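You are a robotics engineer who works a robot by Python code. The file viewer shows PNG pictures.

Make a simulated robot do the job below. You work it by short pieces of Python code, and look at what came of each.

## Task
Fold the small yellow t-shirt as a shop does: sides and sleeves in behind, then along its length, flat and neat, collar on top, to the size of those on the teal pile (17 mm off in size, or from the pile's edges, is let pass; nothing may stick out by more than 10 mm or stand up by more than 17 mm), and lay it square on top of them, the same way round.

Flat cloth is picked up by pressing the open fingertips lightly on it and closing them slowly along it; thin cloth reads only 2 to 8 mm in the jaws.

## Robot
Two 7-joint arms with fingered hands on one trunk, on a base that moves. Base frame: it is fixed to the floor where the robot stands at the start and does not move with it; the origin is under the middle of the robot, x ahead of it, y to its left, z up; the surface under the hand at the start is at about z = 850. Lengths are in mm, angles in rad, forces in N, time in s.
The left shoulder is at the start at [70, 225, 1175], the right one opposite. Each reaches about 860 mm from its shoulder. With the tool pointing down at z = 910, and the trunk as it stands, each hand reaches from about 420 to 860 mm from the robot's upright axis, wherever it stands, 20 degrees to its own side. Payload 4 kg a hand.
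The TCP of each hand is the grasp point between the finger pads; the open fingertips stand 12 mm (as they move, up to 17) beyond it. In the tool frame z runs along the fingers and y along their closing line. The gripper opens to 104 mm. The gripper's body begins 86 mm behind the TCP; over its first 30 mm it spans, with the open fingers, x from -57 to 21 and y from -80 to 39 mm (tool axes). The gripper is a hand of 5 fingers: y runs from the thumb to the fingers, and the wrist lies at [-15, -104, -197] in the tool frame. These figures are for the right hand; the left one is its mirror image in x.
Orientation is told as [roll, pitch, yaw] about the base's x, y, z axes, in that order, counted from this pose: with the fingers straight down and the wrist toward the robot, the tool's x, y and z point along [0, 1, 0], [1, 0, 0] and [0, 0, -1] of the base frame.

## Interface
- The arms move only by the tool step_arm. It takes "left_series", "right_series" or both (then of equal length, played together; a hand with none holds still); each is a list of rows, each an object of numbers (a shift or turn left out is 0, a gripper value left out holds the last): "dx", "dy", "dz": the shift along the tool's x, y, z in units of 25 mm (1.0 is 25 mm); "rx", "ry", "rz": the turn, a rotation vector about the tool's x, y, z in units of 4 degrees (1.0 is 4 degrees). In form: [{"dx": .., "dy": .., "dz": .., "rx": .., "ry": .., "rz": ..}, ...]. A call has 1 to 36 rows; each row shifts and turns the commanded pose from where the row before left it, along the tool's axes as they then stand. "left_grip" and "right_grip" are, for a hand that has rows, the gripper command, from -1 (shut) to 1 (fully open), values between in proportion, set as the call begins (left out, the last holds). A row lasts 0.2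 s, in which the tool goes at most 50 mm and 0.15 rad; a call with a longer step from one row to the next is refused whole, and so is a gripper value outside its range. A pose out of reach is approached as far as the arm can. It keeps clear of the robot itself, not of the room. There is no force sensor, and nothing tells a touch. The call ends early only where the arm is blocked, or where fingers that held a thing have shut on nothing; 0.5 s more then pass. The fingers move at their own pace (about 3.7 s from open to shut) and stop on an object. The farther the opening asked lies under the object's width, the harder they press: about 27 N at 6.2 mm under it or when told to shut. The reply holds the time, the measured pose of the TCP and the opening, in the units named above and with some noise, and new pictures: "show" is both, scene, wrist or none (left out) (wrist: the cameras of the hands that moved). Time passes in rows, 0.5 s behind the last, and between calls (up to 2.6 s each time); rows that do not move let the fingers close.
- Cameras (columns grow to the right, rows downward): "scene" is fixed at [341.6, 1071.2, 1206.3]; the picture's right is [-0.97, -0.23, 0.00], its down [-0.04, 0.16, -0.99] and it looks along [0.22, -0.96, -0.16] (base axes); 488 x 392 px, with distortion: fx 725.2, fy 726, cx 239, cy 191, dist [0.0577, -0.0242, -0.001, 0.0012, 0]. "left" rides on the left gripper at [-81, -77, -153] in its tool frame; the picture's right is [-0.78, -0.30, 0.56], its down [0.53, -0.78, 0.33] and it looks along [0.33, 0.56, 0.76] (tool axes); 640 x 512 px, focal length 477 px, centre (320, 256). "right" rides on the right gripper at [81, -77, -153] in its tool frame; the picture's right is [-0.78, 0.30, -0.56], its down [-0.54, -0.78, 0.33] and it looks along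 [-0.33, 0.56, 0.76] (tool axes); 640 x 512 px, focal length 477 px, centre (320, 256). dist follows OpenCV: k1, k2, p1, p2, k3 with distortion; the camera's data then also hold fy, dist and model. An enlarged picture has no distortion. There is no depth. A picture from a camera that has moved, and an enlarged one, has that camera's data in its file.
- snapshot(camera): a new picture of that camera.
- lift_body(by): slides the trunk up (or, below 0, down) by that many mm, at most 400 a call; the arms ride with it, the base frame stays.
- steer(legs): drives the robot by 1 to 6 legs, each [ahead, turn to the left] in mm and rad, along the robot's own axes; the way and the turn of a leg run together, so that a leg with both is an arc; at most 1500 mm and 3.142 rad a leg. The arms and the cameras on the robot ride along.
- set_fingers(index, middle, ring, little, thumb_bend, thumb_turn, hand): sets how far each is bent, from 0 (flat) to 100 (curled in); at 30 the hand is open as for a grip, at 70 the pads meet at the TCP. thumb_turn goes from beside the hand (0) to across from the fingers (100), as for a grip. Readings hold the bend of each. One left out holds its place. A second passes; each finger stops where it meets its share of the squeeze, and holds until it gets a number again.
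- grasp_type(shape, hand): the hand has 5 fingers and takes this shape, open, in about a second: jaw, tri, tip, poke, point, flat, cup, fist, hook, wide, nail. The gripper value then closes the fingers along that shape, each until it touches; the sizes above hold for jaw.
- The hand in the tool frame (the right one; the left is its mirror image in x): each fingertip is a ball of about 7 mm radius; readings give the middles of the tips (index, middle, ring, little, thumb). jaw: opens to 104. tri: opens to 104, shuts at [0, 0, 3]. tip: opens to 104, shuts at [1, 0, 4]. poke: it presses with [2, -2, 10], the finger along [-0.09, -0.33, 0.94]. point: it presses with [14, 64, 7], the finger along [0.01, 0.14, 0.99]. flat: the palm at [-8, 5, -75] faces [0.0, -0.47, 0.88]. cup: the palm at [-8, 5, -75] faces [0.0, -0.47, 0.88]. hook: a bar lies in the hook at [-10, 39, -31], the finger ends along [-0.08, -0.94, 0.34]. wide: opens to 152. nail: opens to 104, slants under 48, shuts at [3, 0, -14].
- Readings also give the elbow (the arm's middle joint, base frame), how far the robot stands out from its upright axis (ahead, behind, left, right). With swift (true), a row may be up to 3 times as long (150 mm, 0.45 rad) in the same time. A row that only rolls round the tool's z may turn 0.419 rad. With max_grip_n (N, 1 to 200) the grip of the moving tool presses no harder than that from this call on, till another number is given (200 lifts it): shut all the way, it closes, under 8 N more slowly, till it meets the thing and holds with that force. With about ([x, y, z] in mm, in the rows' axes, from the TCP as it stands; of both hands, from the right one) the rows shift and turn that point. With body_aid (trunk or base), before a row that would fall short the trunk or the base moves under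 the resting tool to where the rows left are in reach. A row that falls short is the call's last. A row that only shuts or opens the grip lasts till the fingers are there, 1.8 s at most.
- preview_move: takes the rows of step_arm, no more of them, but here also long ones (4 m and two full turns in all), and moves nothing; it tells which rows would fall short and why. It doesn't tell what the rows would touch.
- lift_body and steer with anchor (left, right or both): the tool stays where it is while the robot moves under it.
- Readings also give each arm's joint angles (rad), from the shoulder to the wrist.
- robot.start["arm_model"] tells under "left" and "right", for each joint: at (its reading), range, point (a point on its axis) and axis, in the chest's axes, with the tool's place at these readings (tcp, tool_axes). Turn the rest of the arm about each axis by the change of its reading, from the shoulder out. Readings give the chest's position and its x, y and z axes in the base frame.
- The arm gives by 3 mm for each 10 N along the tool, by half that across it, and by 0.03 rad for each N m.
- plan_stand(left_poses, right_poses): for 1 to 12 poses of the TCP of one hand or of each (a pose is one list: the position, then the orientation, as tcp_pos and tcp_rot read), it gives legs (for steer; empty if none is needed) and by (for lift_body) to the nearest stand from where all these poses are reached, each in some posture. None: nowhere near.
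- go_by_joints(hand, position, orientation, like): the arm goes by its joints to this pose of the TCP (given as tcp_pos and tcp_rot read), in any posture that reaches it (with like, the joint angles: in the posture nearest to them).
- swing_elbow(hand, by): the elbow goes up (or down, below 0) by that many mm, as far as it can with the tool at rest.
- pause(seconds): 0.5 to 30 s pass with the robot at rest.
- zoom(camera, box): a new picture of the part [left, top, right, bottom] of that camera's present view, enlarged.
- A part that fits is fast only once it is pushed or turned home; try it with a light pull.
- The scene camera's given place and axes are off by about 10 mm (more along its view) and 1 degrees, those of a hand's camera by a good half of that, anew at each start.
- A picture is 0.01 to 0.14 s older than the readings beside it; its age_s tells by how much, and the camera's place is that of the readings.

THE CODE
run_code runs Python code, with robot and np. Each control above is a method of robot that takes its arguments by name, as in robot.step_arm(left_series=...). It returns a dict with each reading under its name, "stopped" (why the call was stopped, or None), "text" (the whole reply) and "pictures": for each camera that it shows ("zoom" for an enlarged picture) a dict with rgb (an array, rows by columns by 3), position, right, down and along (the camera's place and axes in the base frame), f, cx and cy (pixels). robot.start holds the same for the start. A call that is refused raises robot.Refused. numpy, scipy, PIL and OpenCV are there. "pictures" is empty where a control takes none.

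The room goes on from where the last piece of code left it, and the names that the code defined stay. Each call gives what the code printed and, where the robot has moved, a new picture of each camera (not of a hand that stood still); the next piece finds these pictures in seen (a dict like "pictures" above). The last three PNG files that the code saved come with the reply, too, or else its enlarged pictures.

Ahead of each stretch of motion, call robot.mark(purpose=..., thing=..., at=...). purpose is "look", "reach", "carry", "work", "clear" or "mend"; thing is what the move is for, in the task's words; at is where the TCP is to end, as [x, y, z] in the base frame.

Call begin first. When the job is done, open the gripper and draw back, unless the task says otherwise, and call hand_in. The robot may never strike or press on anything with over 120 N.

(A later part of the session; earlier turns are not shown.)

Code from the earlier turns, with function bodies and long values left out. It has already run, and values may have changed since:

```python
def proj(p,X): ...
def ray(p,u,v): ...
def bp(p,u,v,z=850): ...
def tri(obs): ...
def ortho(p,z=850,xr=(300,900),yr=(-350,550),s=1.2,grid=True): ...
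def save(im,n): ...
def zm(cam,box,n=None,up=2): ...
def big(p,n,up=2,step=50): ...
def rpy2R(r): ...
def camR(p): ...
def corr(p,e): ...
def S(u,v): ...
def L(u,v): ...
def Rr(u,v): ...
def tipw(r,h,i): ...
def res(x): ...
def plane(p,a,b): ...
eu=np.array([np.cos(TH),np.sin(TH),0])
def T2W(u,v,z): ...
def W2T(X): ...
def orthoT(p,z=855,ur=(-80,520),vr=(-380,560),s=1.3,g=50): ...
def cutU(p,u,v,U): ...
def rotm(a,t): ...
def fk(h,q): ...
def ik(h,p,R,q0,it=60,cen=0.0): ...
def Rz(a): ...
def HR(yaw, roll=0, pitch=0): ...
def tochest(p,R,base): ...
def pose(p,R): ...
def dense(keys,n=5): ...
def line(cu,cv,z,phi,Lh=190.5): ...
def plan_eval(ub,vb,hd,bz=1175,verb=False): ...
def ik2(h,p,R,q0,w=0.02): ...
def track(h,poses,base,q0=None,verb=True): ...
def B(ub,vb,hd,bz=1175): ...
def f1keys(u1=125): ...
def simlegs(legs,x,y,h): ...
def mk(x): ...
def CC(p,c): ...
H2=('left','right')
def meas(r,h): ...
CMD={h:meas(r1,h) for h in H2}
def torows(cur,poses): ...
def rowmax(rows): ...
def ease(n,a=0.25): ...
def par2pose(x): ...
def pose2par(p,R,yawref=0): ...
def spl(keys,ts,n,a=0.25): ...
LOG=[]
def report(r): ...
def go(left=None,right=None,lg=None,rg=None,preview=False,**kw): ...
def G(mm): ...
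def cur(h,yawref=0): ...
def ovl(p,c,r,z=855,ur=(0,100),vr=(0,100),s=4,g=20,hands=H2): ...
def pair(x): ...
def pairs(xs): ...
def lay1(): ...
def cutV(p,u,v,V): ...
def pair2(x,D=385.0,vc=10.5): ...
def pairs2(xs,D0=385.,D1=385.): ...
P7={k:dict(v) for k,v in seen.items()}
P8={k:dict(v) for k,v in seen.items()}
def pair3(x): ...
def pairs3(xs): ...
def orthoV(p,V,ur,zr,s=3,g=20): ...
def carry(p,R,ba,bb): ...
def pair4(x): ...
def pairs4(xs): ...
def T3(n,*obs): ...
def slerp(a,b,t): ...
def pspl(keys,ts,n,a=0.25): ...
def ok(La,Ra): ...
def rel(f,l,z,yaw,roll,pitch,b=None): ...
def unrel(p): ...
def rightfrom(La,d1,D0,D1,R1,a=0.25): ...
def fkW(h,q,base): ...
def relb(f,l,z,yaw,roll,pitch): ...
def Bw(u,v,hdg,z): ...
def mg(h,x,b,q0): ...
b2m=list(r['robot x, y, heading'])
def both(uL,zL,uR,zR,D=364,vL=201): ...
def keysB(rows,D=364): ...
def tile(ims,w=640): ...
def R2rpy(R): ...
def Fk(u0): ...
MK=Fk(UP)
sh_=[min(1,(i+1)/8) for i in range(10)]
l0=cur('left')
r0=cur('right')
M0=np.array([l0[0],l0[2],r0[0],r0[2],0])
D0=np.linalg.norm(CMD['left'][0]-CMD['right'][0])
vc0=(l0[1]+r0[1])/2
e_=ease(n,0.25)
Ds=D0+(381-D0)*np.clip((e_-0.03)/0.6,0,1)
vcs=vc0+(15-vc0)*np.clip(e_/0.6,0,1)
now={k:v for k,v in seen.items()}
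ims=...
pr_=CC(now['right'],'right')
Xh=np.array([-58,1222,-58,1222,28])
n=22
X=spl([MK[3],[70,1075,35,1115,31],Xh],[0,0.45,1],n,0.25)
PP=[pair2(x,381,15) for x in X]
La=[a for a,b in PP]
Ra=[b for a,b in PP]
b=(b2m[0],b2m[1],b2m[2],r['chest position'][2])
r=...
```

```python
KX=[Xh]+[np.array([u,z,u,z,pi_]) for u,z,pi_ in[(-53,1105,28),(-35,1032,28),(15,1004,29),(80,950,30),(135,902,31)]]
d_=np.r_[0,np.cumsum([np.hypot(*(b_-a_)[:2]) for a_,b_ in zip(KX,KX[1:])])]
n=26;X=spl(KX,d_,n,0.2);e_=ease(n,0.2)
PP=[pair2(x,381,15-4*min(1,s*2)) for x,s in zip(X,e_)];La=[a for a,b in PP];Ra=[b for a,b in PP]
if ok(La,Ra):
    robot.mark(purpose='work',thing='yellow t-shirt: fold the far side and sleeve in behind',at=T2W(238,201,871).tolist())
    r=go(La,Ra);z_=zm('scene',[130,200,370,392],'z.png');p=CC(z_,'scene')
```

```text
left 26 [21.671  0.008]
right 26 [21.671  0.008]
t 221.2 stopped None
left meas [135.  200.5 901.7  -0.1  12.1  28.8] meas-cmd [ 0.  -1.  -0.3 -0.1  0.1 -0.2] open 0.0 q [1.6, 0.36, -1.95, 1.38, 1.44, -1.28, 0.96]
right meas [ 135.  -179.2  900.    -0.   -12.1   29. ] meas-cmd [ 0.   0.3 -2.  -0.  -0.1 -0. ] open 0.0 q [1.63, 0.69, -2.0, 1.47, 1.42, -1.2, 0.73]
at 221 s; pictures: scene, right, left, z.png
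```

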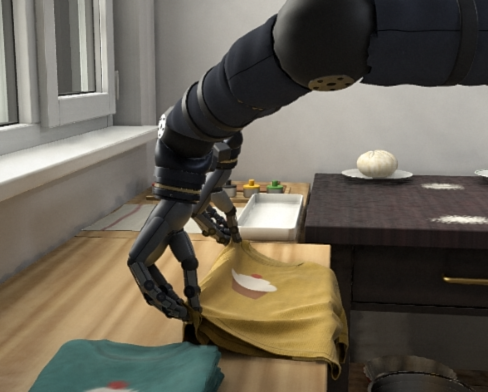

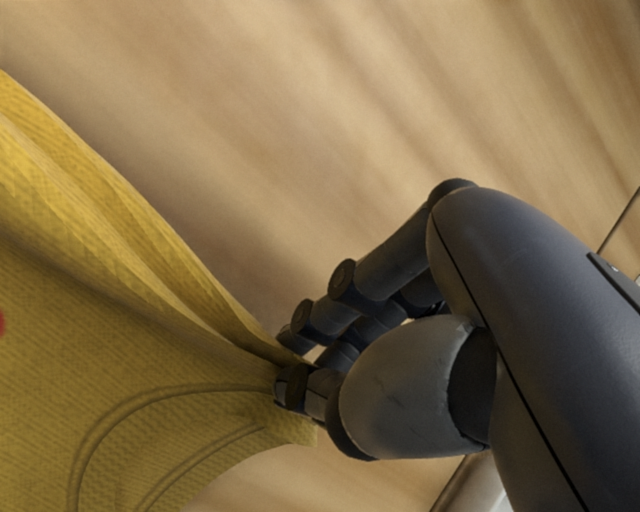

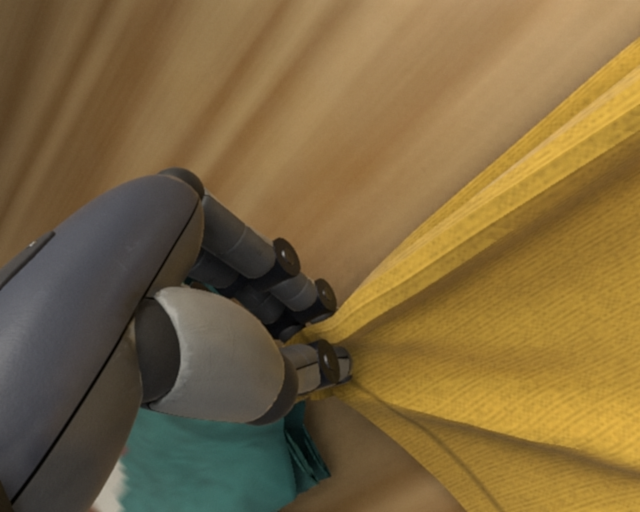

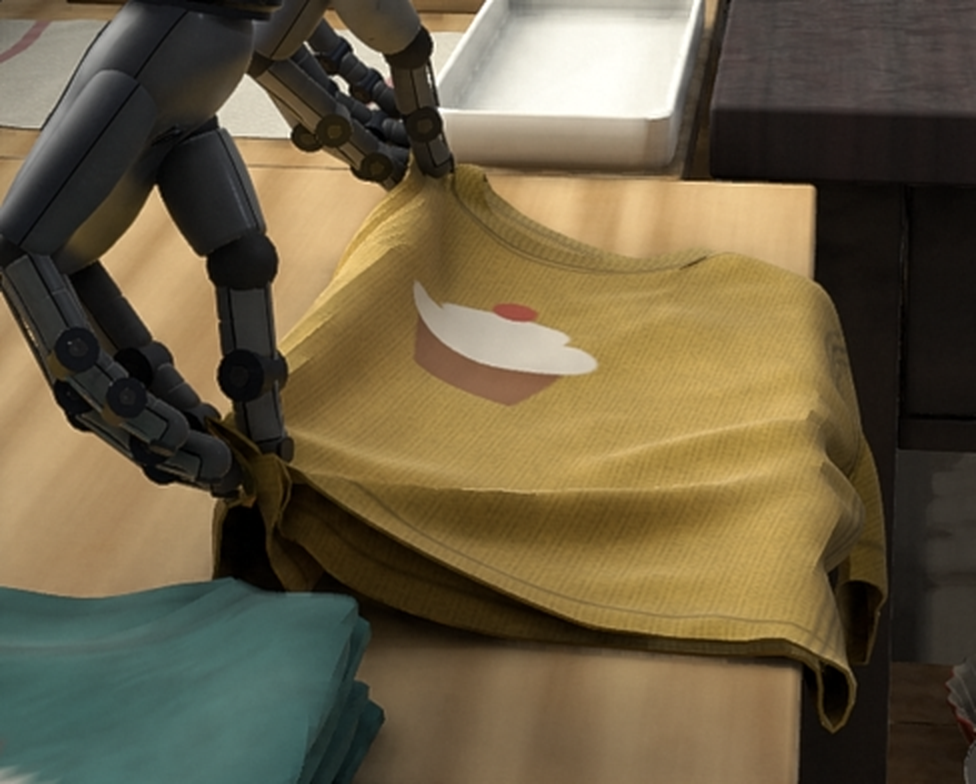

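```python
KX=[KX[-1]]+[np.array([ul,zl,ur,zr,pi_]) for ul,zl,ur,zr,pi_ in[(180,882,180,883,31),(236,872,239,872.5,31)]]
n=13;X=spl(KX,[0,0.46,1],n,0.25)
PP=[pair2(x,381,11) for x in X];La=[a for a,b in PP];Ra=[b for a,b in PP]
if ok(La,Ra):
    r=go(La,Ra);z_=zm('scene',[90,200,350,392],'z.png');p=CC(z_,'scene')
    pl=robot.snapshot(camera='left')['pictures']['left'];pr=robot.snapshot(camera='right')['pictures']['right']
    a=ovl(pr,'right',r,z=862,ur=(-60,290),vr=(-240,250),s=1.7,g=50);b=ovl(pl,'left',r,z=862,ur=(-60,290),vr=(-240,250),s=1.7,g=50);c=orthoT(p,z=858,ur=(-60,290),vr=(-240,250),s=1.7,g=50)
    b[:,int(490*1.7/2):]=a[:,int(490*1.7/2):];save(np.hstack([b,c]),'a.png')
```

```text
left 13 [11.069  0.002]
right 13 [11.506  0.002]
t 224.4 stopped None
left meas [236.1 201.1 871.4   0.4  12.   29. ] meas-cmd [ 0.1 -0.4 -0.6 -0.   0.1 -0. ] open 0.0 q [1.43, 0.07, -1.86, 0.62, 1.5, -1.25, 0.51]
right meas [ 238.8 -179.4  870.4    0.5  -12.    29.2] meas-cmd [-0.2  0.1 -2.1  0.1  0.1  0.2] open 0.0 q [1.46, 0.37, -1.92, 0.76, 1.56, -1.17, 0.33]
at 225 s; pictures: scene, right, left, z.png, a.png
```

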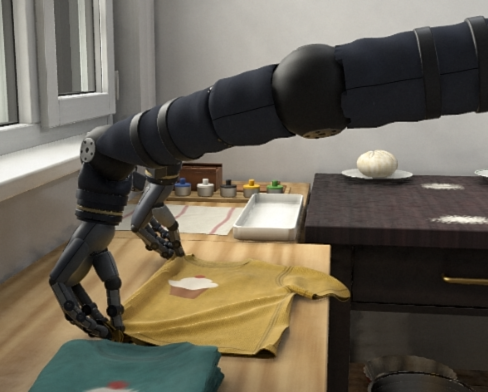

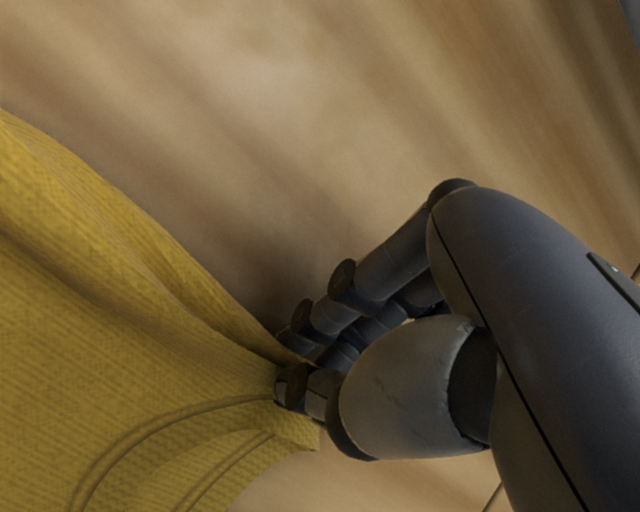

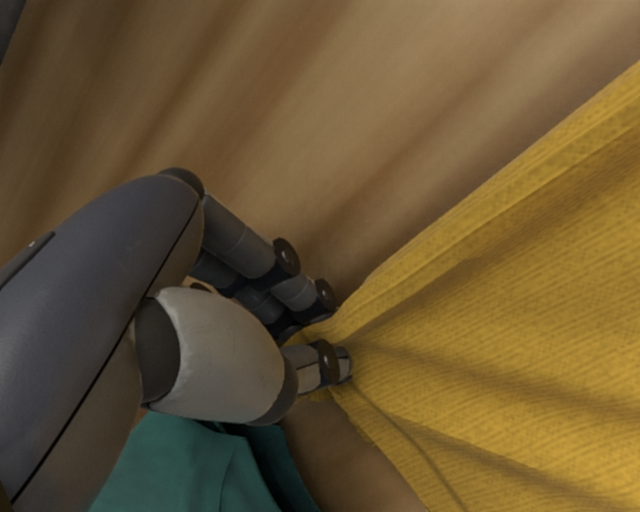

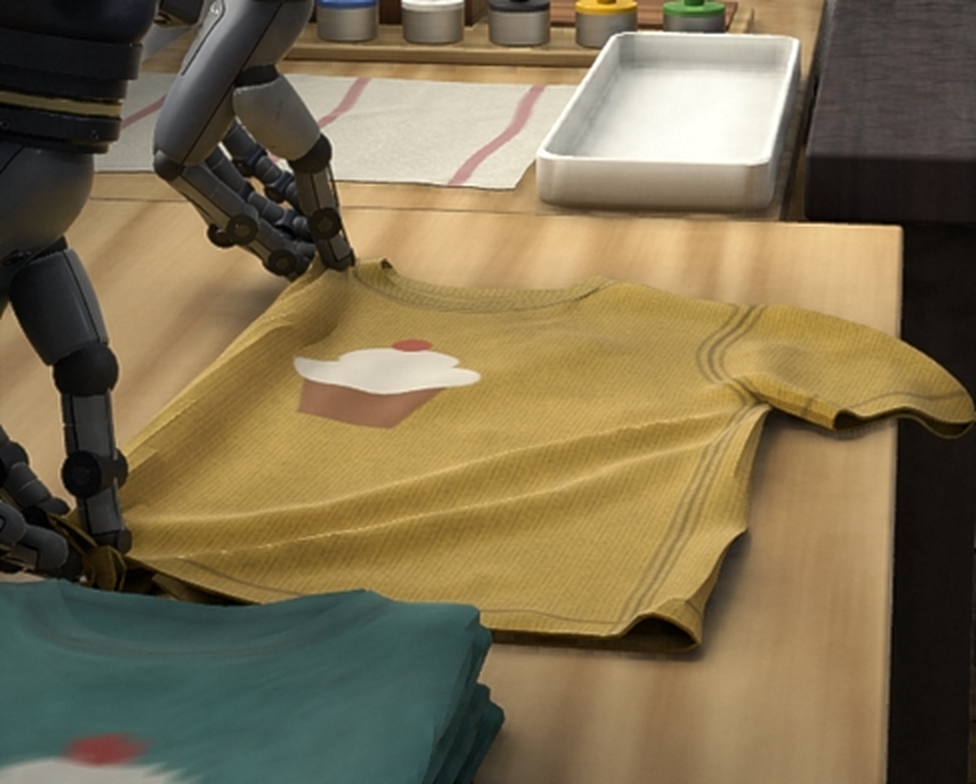

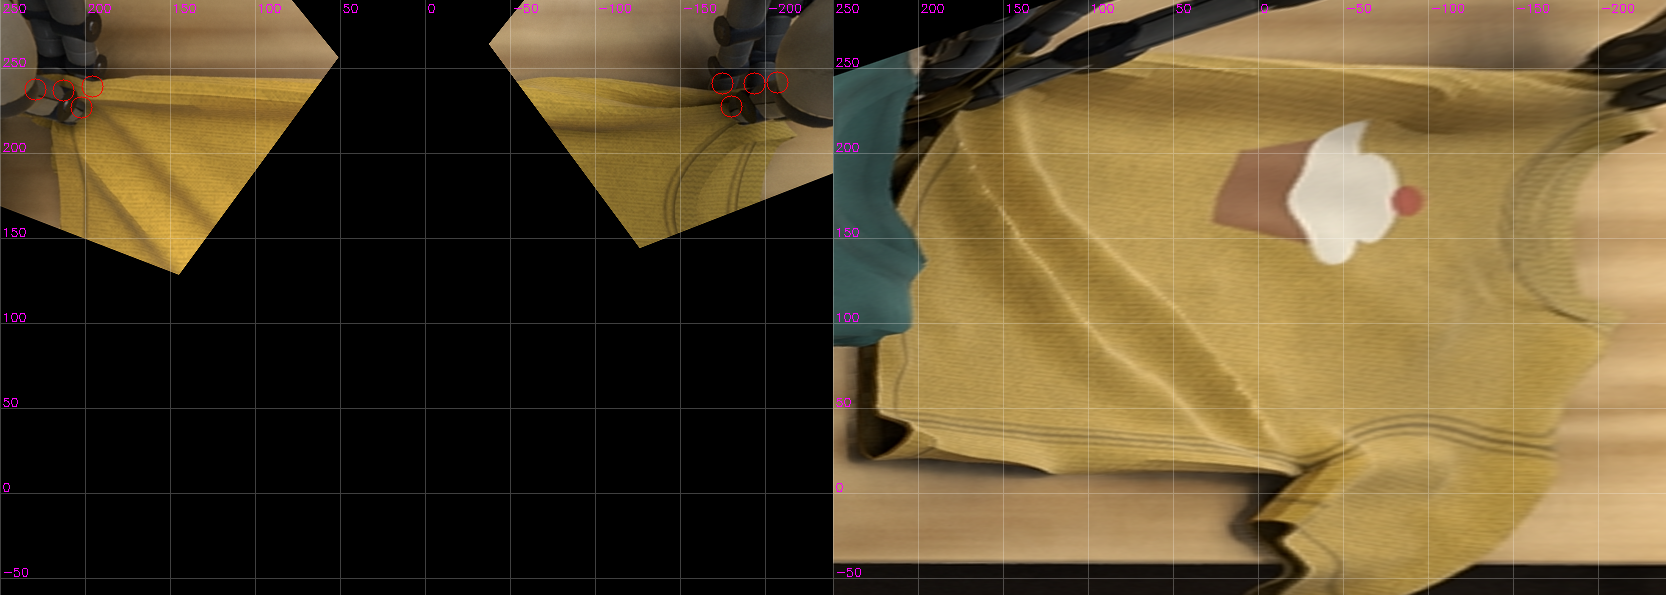

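```python
l0=cur('left');r0=cur('right')
La=[l0+[0,0,min(4,i+1),0,0,0] for i in range(8)];Ra=[r0+[0,0,min(4,i+1),0,0,0] for i in range(8)]
La+=list(spl([La[-1],l0+[18,0,24,0,0,-7],l0+[10,-2,70,0,0,-15],[150,200,985,0,12,8],[85,205,985,0,12,2]],[0,0.2,0.4,0.75,1],18,0.22))
Ra+=list(spl([Ra[-1],r0+[18,0,24,0,0,-7],r0+[10,0,70,0,0,-15],[150,-178,985,0,-12,8],[85,-176,985,0,-12,2]],[0,0.2,0.4,0.75,1],18,0.22))
if ok(La,Ra):
    robot.mark(purpose='clear',thing='yellow t-shirt: let go of the far side fold',at=T2W(85,205,985).tolist())
    r=go(La,Ra,G(46),G(46));z_=zm('scene',[90,200,350,392],'z.png');p=CC(z_,'scene')
    pl=robot.snapshot(camera='left')['pictures']['left'];pr=robot.snapshot(camera='right')['pictures']['right']
    a=orthoT(CC(pr,'right'),z=856,ur=(-60,290),vr=(-240,250),s=1.9,g=20);b=orthoT(CC(pl,'left'),z=856,ur=(-60,290),vr=(-240,250),s=1.9,g=20);c=orthoT(p,z=856,ur=(-60,290),vr=(-240,250),s=1.9,g=20)
    k=int(245*1.9);b[:,k:]=a[:,k:];save(np.vstack([b,c]),'a.png')
```

```text
left 26 [25.749  0.054]
right 26 [26.496  0.054]
t 230.5 stopped None
left meas [ 84.6 205.1 985.    0.1  11.9   2. ] meas-cmd [-0.4  0.1  0.   0.1 -0.1  0. ] open 46.2 q [1.86, 0.53, -2.04, 2.05, 1.0, -1.35, 1.58]
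right meas [  85.  -176.   984.    -0.   -12.     2.3] meas-cmd [-0.  -0.  -1.  -0.   0.   0.3] open 46.8 q [1.86, 0.99, -2.06, 2.14, 0.9, -1.23, 1.26]
at 230 s; pictures: scene, right, left, z.png, a.png
```

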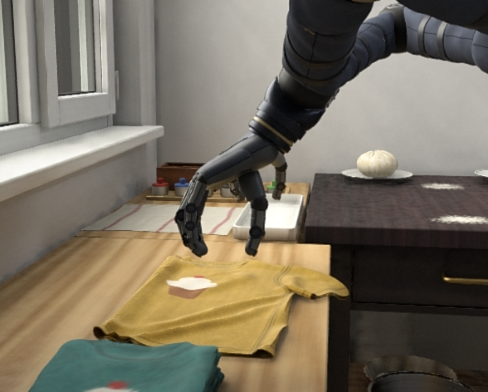

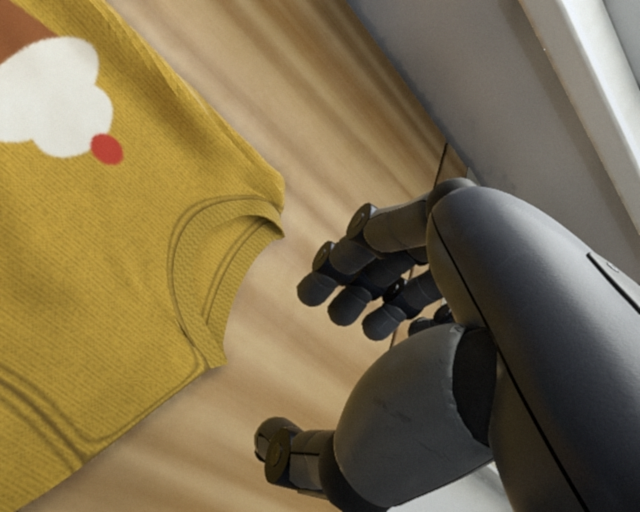

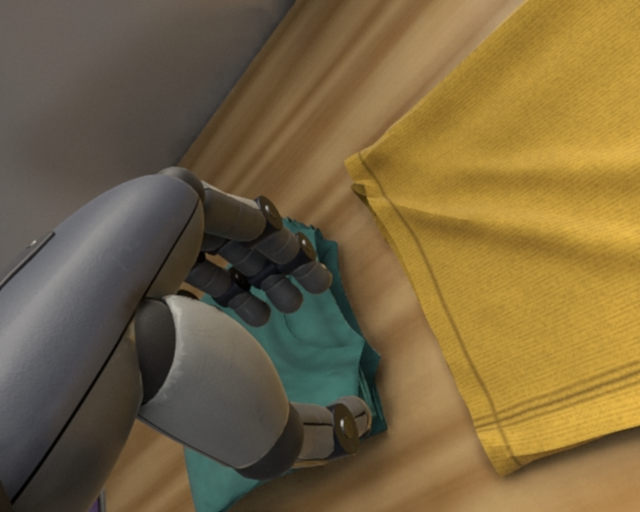

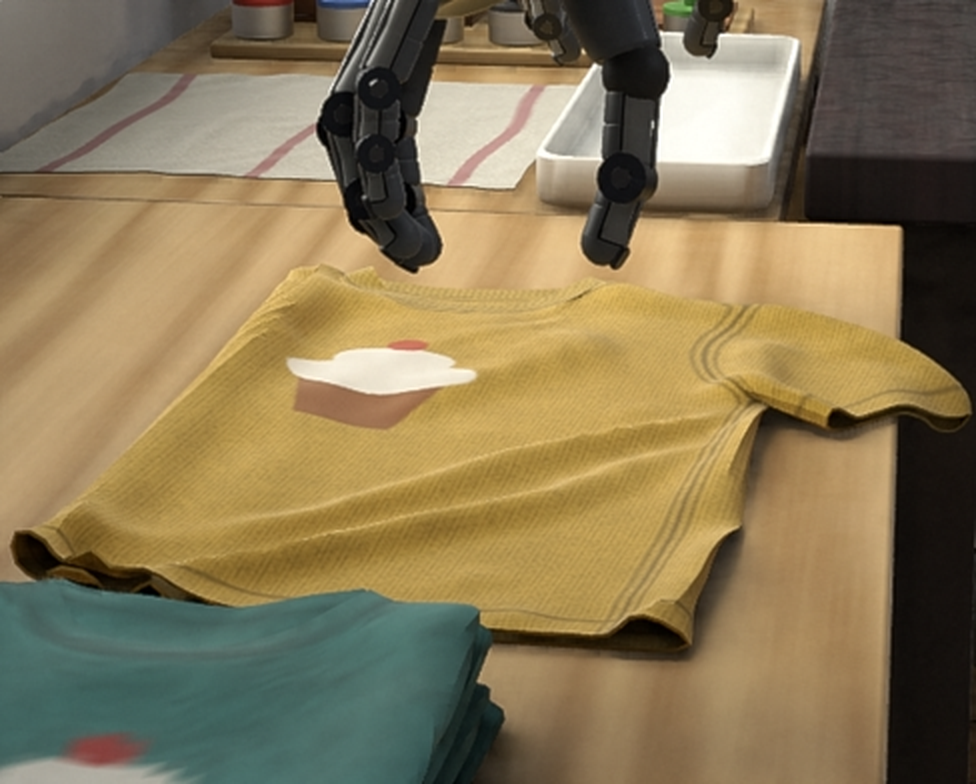

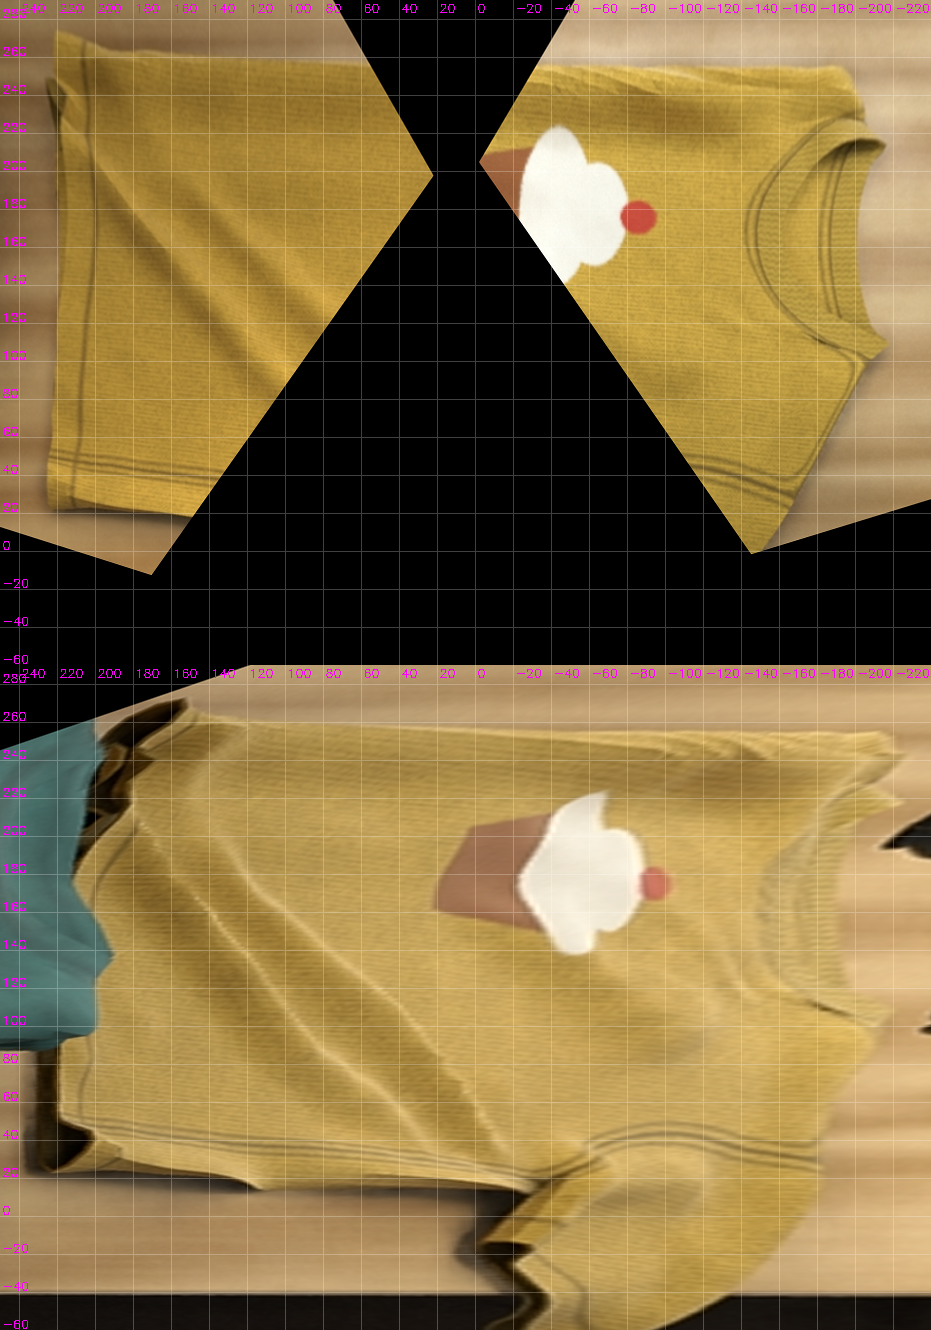

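```python
l0=np.array([82,204,862,0,12,-2]);r0=np.array([76,-156.5,862.8,0,-12,-2])
La=list(spl([cur('left'),l0+[0,0,3,0,0,0]],[0,1],10,0.3))+[l0+[0,0,1.5,0,0,0],l0];Ra=list(spl([cur('right'),r0+[0,0,3,0,0,0]],[0,1],10,0.3))+[r0+[0,0,1.5,0,0,0],r0]
if ok(La,Ra):
    robot.mark(purpose='reach',thing='yellow t-shirt: hem and shoulder at the near side fold line',at=T2W(*l0[:3]).tolist())
    r=go(La,Ra)
    pl=robot.snapshot(camera='left')['pictures']['left'];pr=robot.snapshot(camera='right')['pictures']['right']
    a=ovl(pl,'left',r,z=854,ur=(20,140),vr=(150,270),s=5,g=20,hands=['left']);b=ovl(pr,'right',r,z=854,ur=(20,140),vr=(-220,-100),s=5,g=20,hands=['right'])
    save(np.hstack([a,b]),'a.png')
    for h in H2: print(h,[W2T(tipw(r,h,i)).round(1).tolist() for i in range(5)])
```

```text
left 12 [17.149  0.01 ]
right 12 [17.303  0.01 ]
t 233.3 stopped None
left meas [ 81.6 203.4 863.7   0.2  11.9  -1.8] meas-cmd [-0.4 -0.6  1.7  0.2 -0.1  0.2] open 46.2 q [1.57, 0.45, -2.17, 1.95, 0.62, -1.31, 1.8]
right meas [  75.5 -155.6  863.6   -0.   -11.7   -1.5] meas-cmd [-0.5  0.9  0.8 -0.   0.3  0.5] open 46.8 q [1.53, 0.87, -2.14, 2.06, 0.46, -1.17, 1.57]
left [[111.9, 198.0, 859.5], [111.5, 214.8, 863.1], [112.5, 229.8, 868.8], [113.2, 243.4, 884.6], [50.2, 203.5, 860.0]]
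right [[105.5, -150.5, 859.0], [105.0, -167.4, 862.8], [105.4, -182.5, 870.4], [108.6, -195.4, 884.5], [44.1, -157.0, 859.7]]
at 233 s; pictures: scene, right, left, a.png
```

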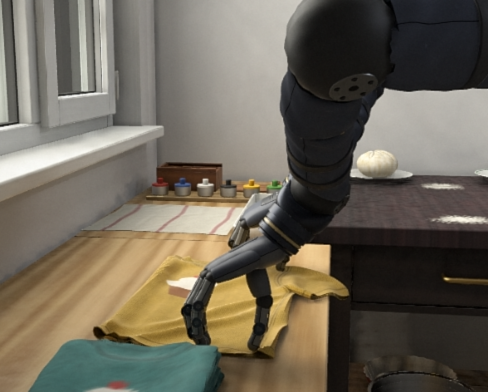

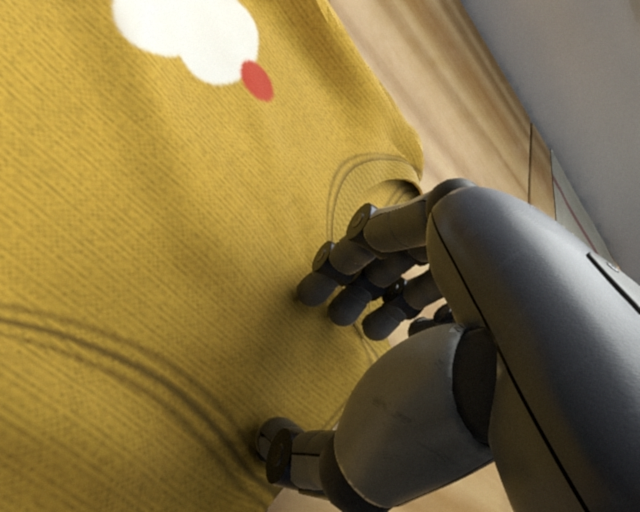

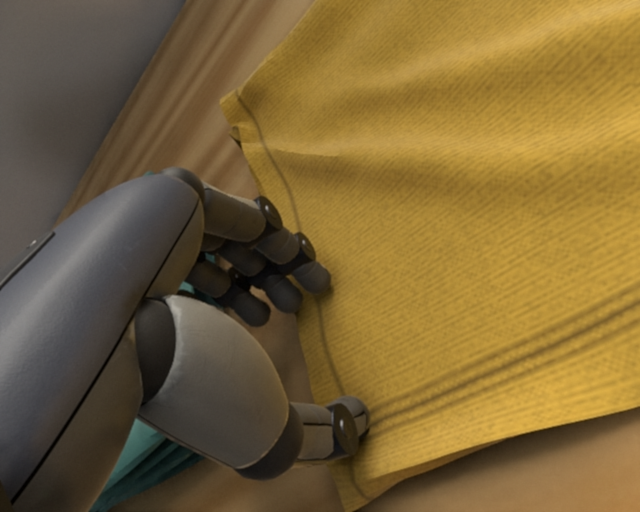

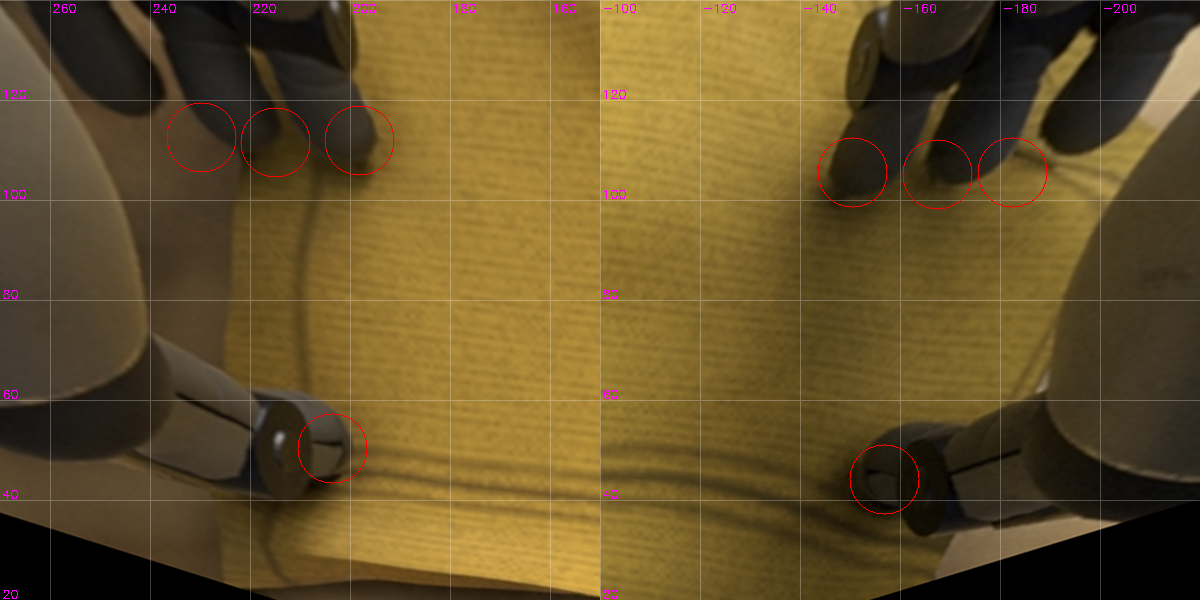

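```python
La=[l0+[22*s,0,0,0,0,0] for s in sh_];Ra=[r0+[22*s,0,0,0,0,0] for s in sh_]
r=go(La,Ra,-1,-1)
za=zm('left',[220,230,420,470],None);zb=zm('right',[200,250,400,480],None);zc=zm('scene',[150,290,290,385],'c.png')
save(np.hstack([za['rgb'],zb['rgb']]),'a.png')
```

```text
t 235.7 stopped None
left meas [103.  203.5 864.1   0.1  11.9  -2.1] meas-cmd [-1.  -0.5  2.1  0.1 -0.1 -0.1] open 0.0 q [1.6, 0.44, -2.18, 1.89, 0.65, -1.26, 1.76]
right meas [  97.6 -155.5  864.5   -0.   -11.7   -1.7] meas-cmd [-0.4  1.   1.7 -0.   0.3  0.3] open 0.0 q [1.55, 0.84, -2.14, 2.0, 0.5, -1.13, 1.54]
at 236 s; pictures: scene, right, left, c.png, a.png
```

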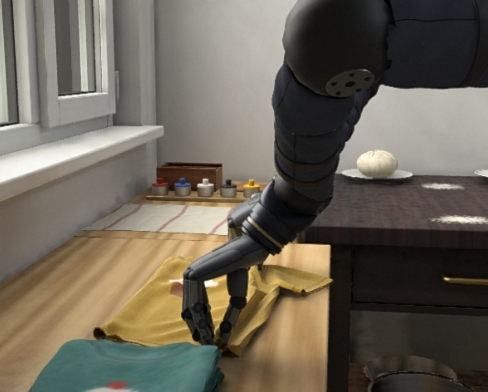

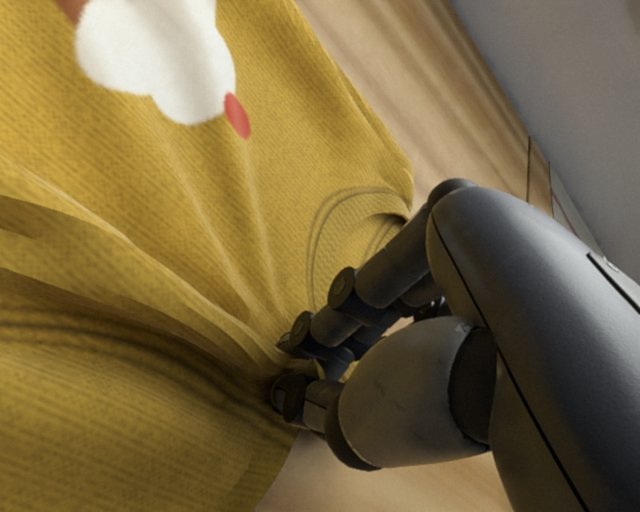

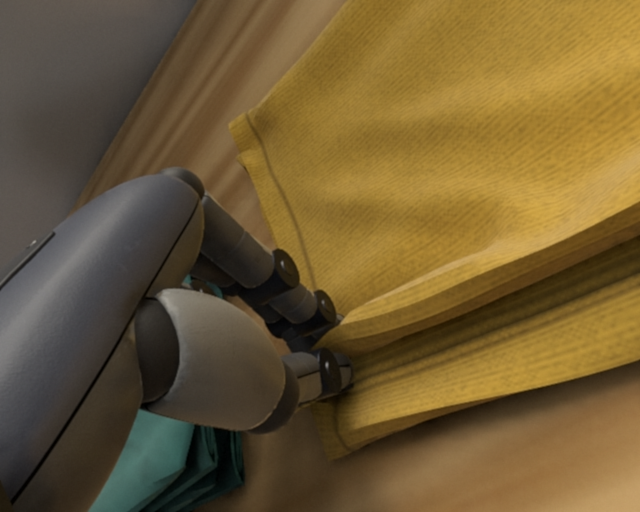

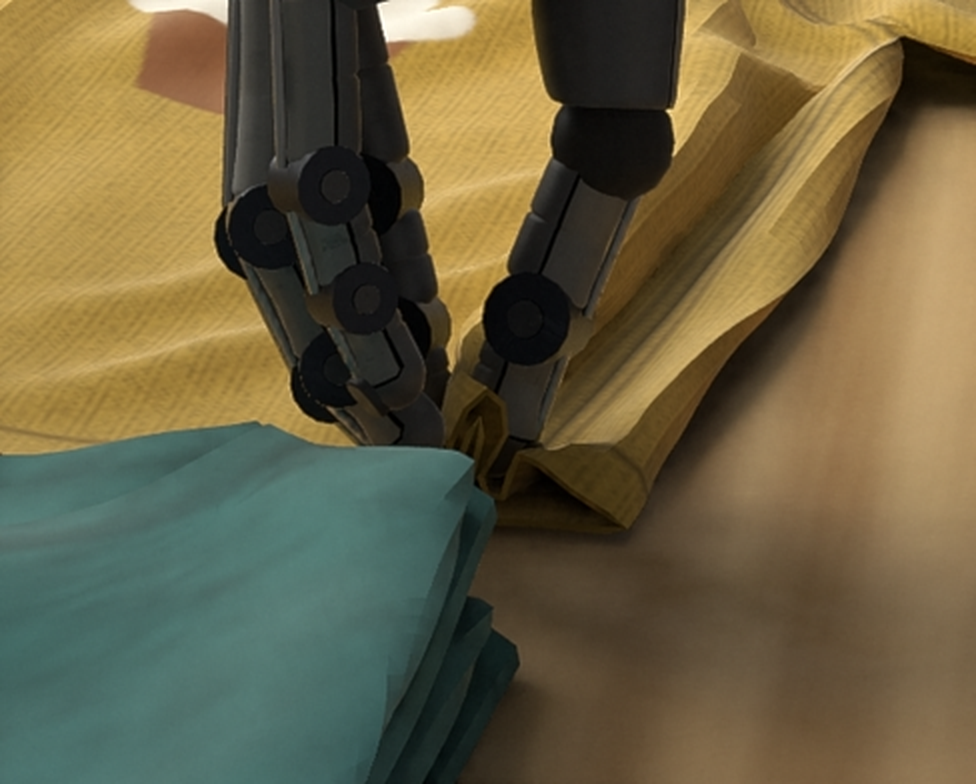

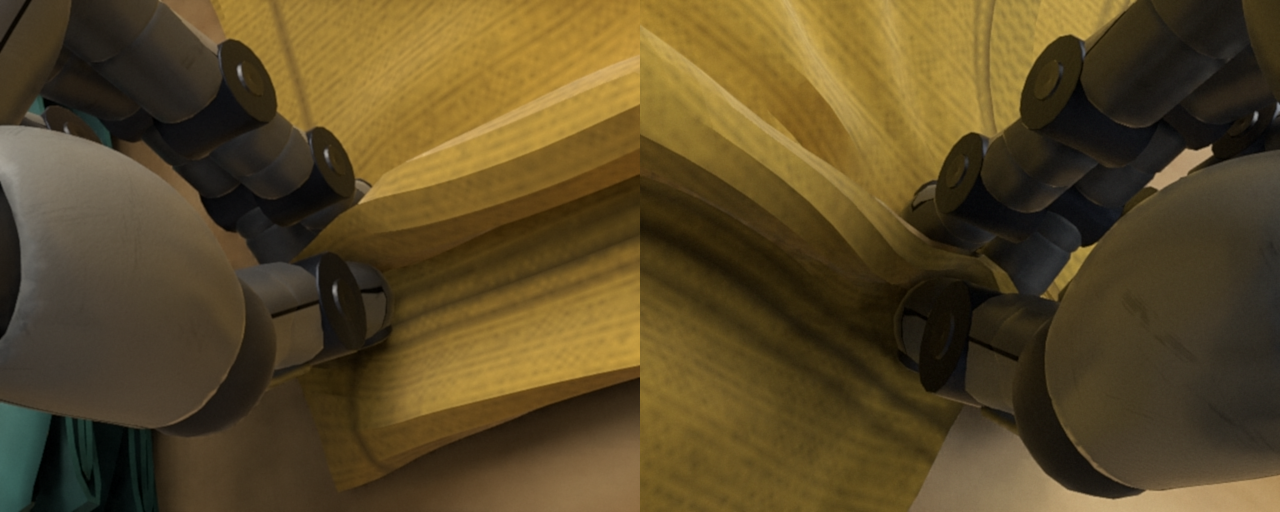

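```python
l0=cur('left');r0=cur('right')
M0=np.array([l0[0],l0[2],r0[0],r0[2],0]);D0=np.linalg.norm(CMD['left'][0]-CMD['right'][0]);vc0=(l0[1]+r0[1])/2;print(D0,vc0)
N3=np.array([180,952,238,1030,-25])
n=20;X=spl([M0,[120,888,125,899,-7],[153,924,183,962,-18],N3],[0,0.22,0.62,1],n,0.25);e_=ease(n,0.25)
Ds=D0+(375-D0)*np.clip((e_-0.03)/0.6,0,1);vcs=vc0+(18-vc0)*np.clip(e_/0.6,0,1)
PP=[pair2(x,D_,v_) for x,D_,v_ in zip(X,Ds,vcs)];La=[a for a,b in PP];Ra=[b for a,b in PP]
print(np.round(La[::4]+La[-1:]),np.round(Ra[::4]+Ra[-1:]))
if ok(La,Ra):
    robot.mark(purpose='work',thing='yellow t-shirt: fold the near side and sleeve in behind',at=T2W(93,205,871).tolist())
    r=go(La,Ra);z_=zm('scene',[60,170,320,380],'z.png');p=CC(z_,'scene')
```

```text
360.5508147265792 23.749999999999986
[[104. 204. 863.  -1.  12.  -2.]
 [116. 204. 882.   1.  11.  -7.]
 [138. 204. 908.   4.   8. -15.]
 [159. 203. 930.   8.   5. -21.]
 [176. 200. 948.  13.   0. -25.]
 [180. 199. 952.  15.  -1. -25.]] [[  99. -157.  864.   -1.  -12.   -2.]
 [ 118. -160.  890.    1.  -13.   -7.]
 [ 155. -165.  932.    4.  -16.  -15.]
 [ 195. -167.  976.    8.  -19.  -21.]
 [ 229. -164. 1019.   13.  -24.  -25.]
 [ 238. -163. 1030.   15.  -25.  -25.]]
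left 20 [8.749 0.038]
right 20 [15.346  0.038]
t 240.8 stopped None
left meas [179.6 198.8 952.1  14.8  -1.3 -25.6] meas-cmd [-0.4 -0.3  0.1 -0.1 -0.  -0.2] open 0.0 q [1.61, 0.46, -2.1, 1.9, 0.34, -1.45, 2.09]
right meas [ 238.2 -162.8 1027.5   14.8  -25.3  -25.1] meas-cmd [ 0.2  0.3 -2.5 -0.1 -0.   0.3] open 0.0 q [1.77, 0.82, -2.09, 1.87, 0.28, -1.04, 1.36]
at 241 s; pictures: scene, right, left, z.png
```

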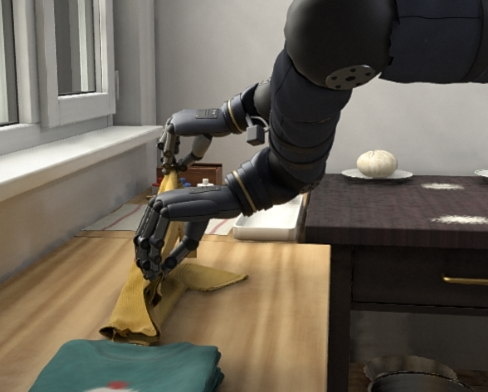

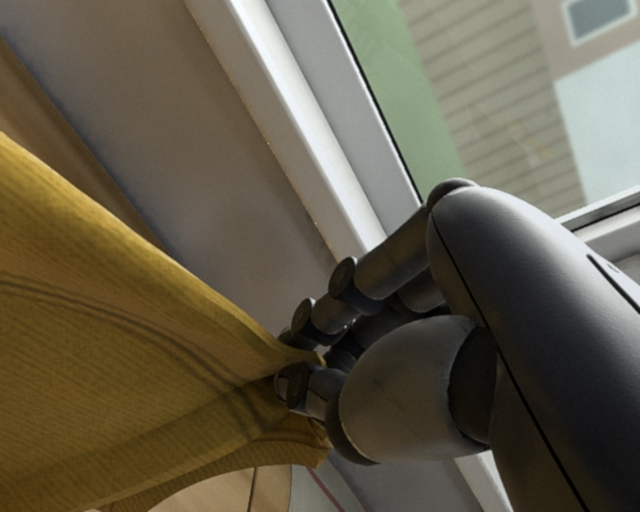

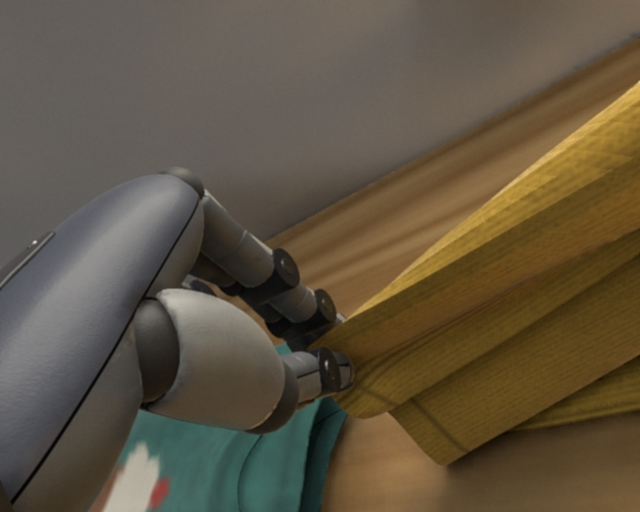

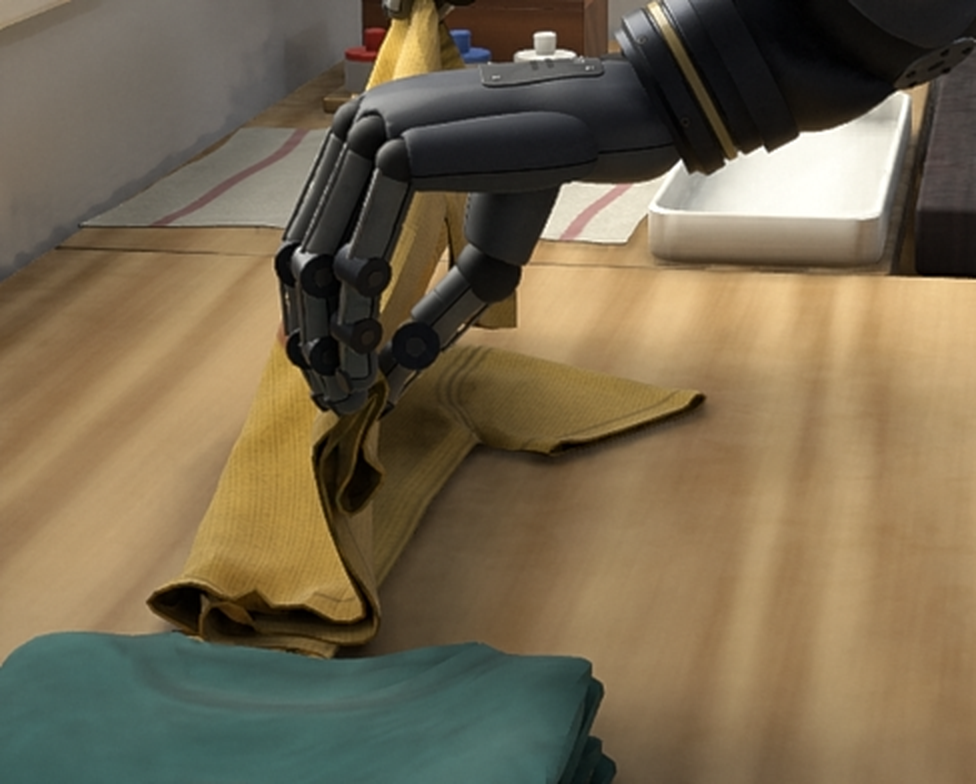

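```python
for n_,(a,b) in dict(fartip=(705,398),farlow=(552,452),armpit=(478,442),hemflap=(333,655),farcorner=(148,600)).items(): print(n_,W2T(bp(p,a/2,b/2,853)).round())
print('near tip',cutV(p,515/2,326/2,-100),cutV(p,515/2,326/2,-80),'hem flap',cutV(p,350/2,512/2,215),'far hem corner',cutV(p,148/2,600/2,220),'belly',cutV(p,380/2,620/2,220))
zb=zm('scene',[150,225,255,305],'b.png')
```

```text
fartip [  94. -116.  853.]
farlow [149. -29. 853.]
armpit [183. -38. 853.]
hemflap [184. 202. 853.]
farcorner [263. 160. 853.]
near tip [ 178. -100.  888.] [174. -80. 893.] hem flap [174. 215. 909.] far hem corner [243. 220. 876.] belly [163. 220. 874.]
at 242 s; pictures: b.png
```

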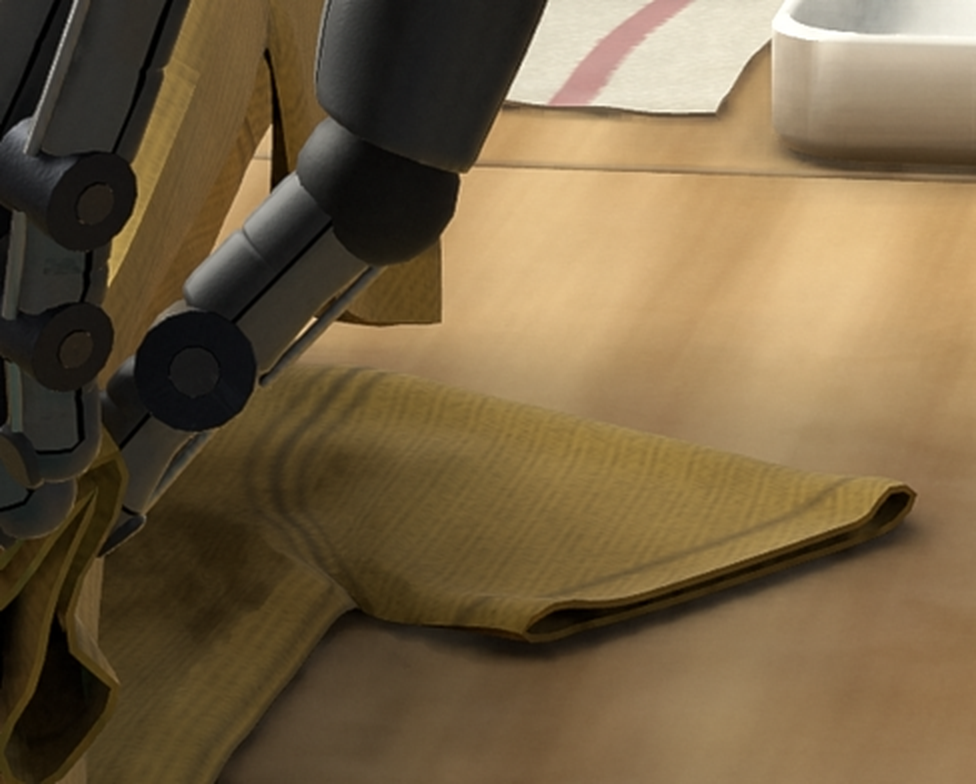

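```python
pb=CC(zb,'scene')
for n_,(a,b) in dict(slit=(268,50),edge=(298,170),corner=(440,322),bl=(340,320),top=(440,245)).items(): print(n_,[cutV(pb,a/2,b/2,V).tolist() for V in(-30,-80,-130,-200)])
pr=CC(robot.snapshot(camera='right')['pictures']['right'],'right');print('cam',W2T(pr['position']).round())
def cutU(p,a,b,U):
    d=ray(p,a,b);o=p['position'];t=(U-W2T(o)[0])/(d@eu);return W2T(o+t*d).round()
for n_,(a,b) in dict(notch=(100,509),sh=(278,432),collar=(320,466),far=(150,510),seam=(0,280)).items(): print(n_,[cutU(pr,a,b,U).tolist() for U in(200,220,240)])
zc=zm('right',[0,380,340,512],'c.png');zd=zm('scene',[130,150,250,310],'d.png')
```

```text
slit [[194.0, -30.0, 953.0], [205.0, -80.0, 941.0], [215.0, -130.0, 929.0], [231.0, -200.0, 913.0]]
edge [[189.0, -30.0, 932.0], [199.0, -80.0, 919.0], [210.0, -130.0, 907.0], [225.0, -200.0, 889.0]]
corner [[165.0, -30.0, 907.0], [174.0, -80.0, 893.0], [184.0, -130.0, 879.0], [197.0, -200.0, 860.0]]
bl [[182.0, -30.0, 906.0], [192.0, -80.0, 892.0], [202.0, -130.0, 879.0], [217.0, -200.0, 859.0]]
top [[165.0, -30.0, 920.0], [174.0, -80.0, 907.0], [184.0, -130.0, 894.0], [197.0, -200.0, 875.0]]
cam [ 100.  -58. 1095.]
notch [[200.0, -162.0, 947.0], [220.0, -183.0, 918.0], [240.0, -203.0, 888.0]]
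sh [[200.0, -155.0, 1024.0], [220.0, -175.0, 1010.0], [240.0, -194.0, 996.0]]
collar [[200.0, -175.0, 1028.0], [220.0, -199.0, 1015.0], [240.0, -222.0, 1002.0]]
far [[200.0, -170.0, 963.0], [220.0, -192.0, 937.0], [240.0, -215.0, 911.0]]
seam [[200.0, -76.0, 989.0], [220.0, -79.0, 968.0], [240.0, -83.0, 947.0]]
at 242 s; pictures: c.png, d.png
```

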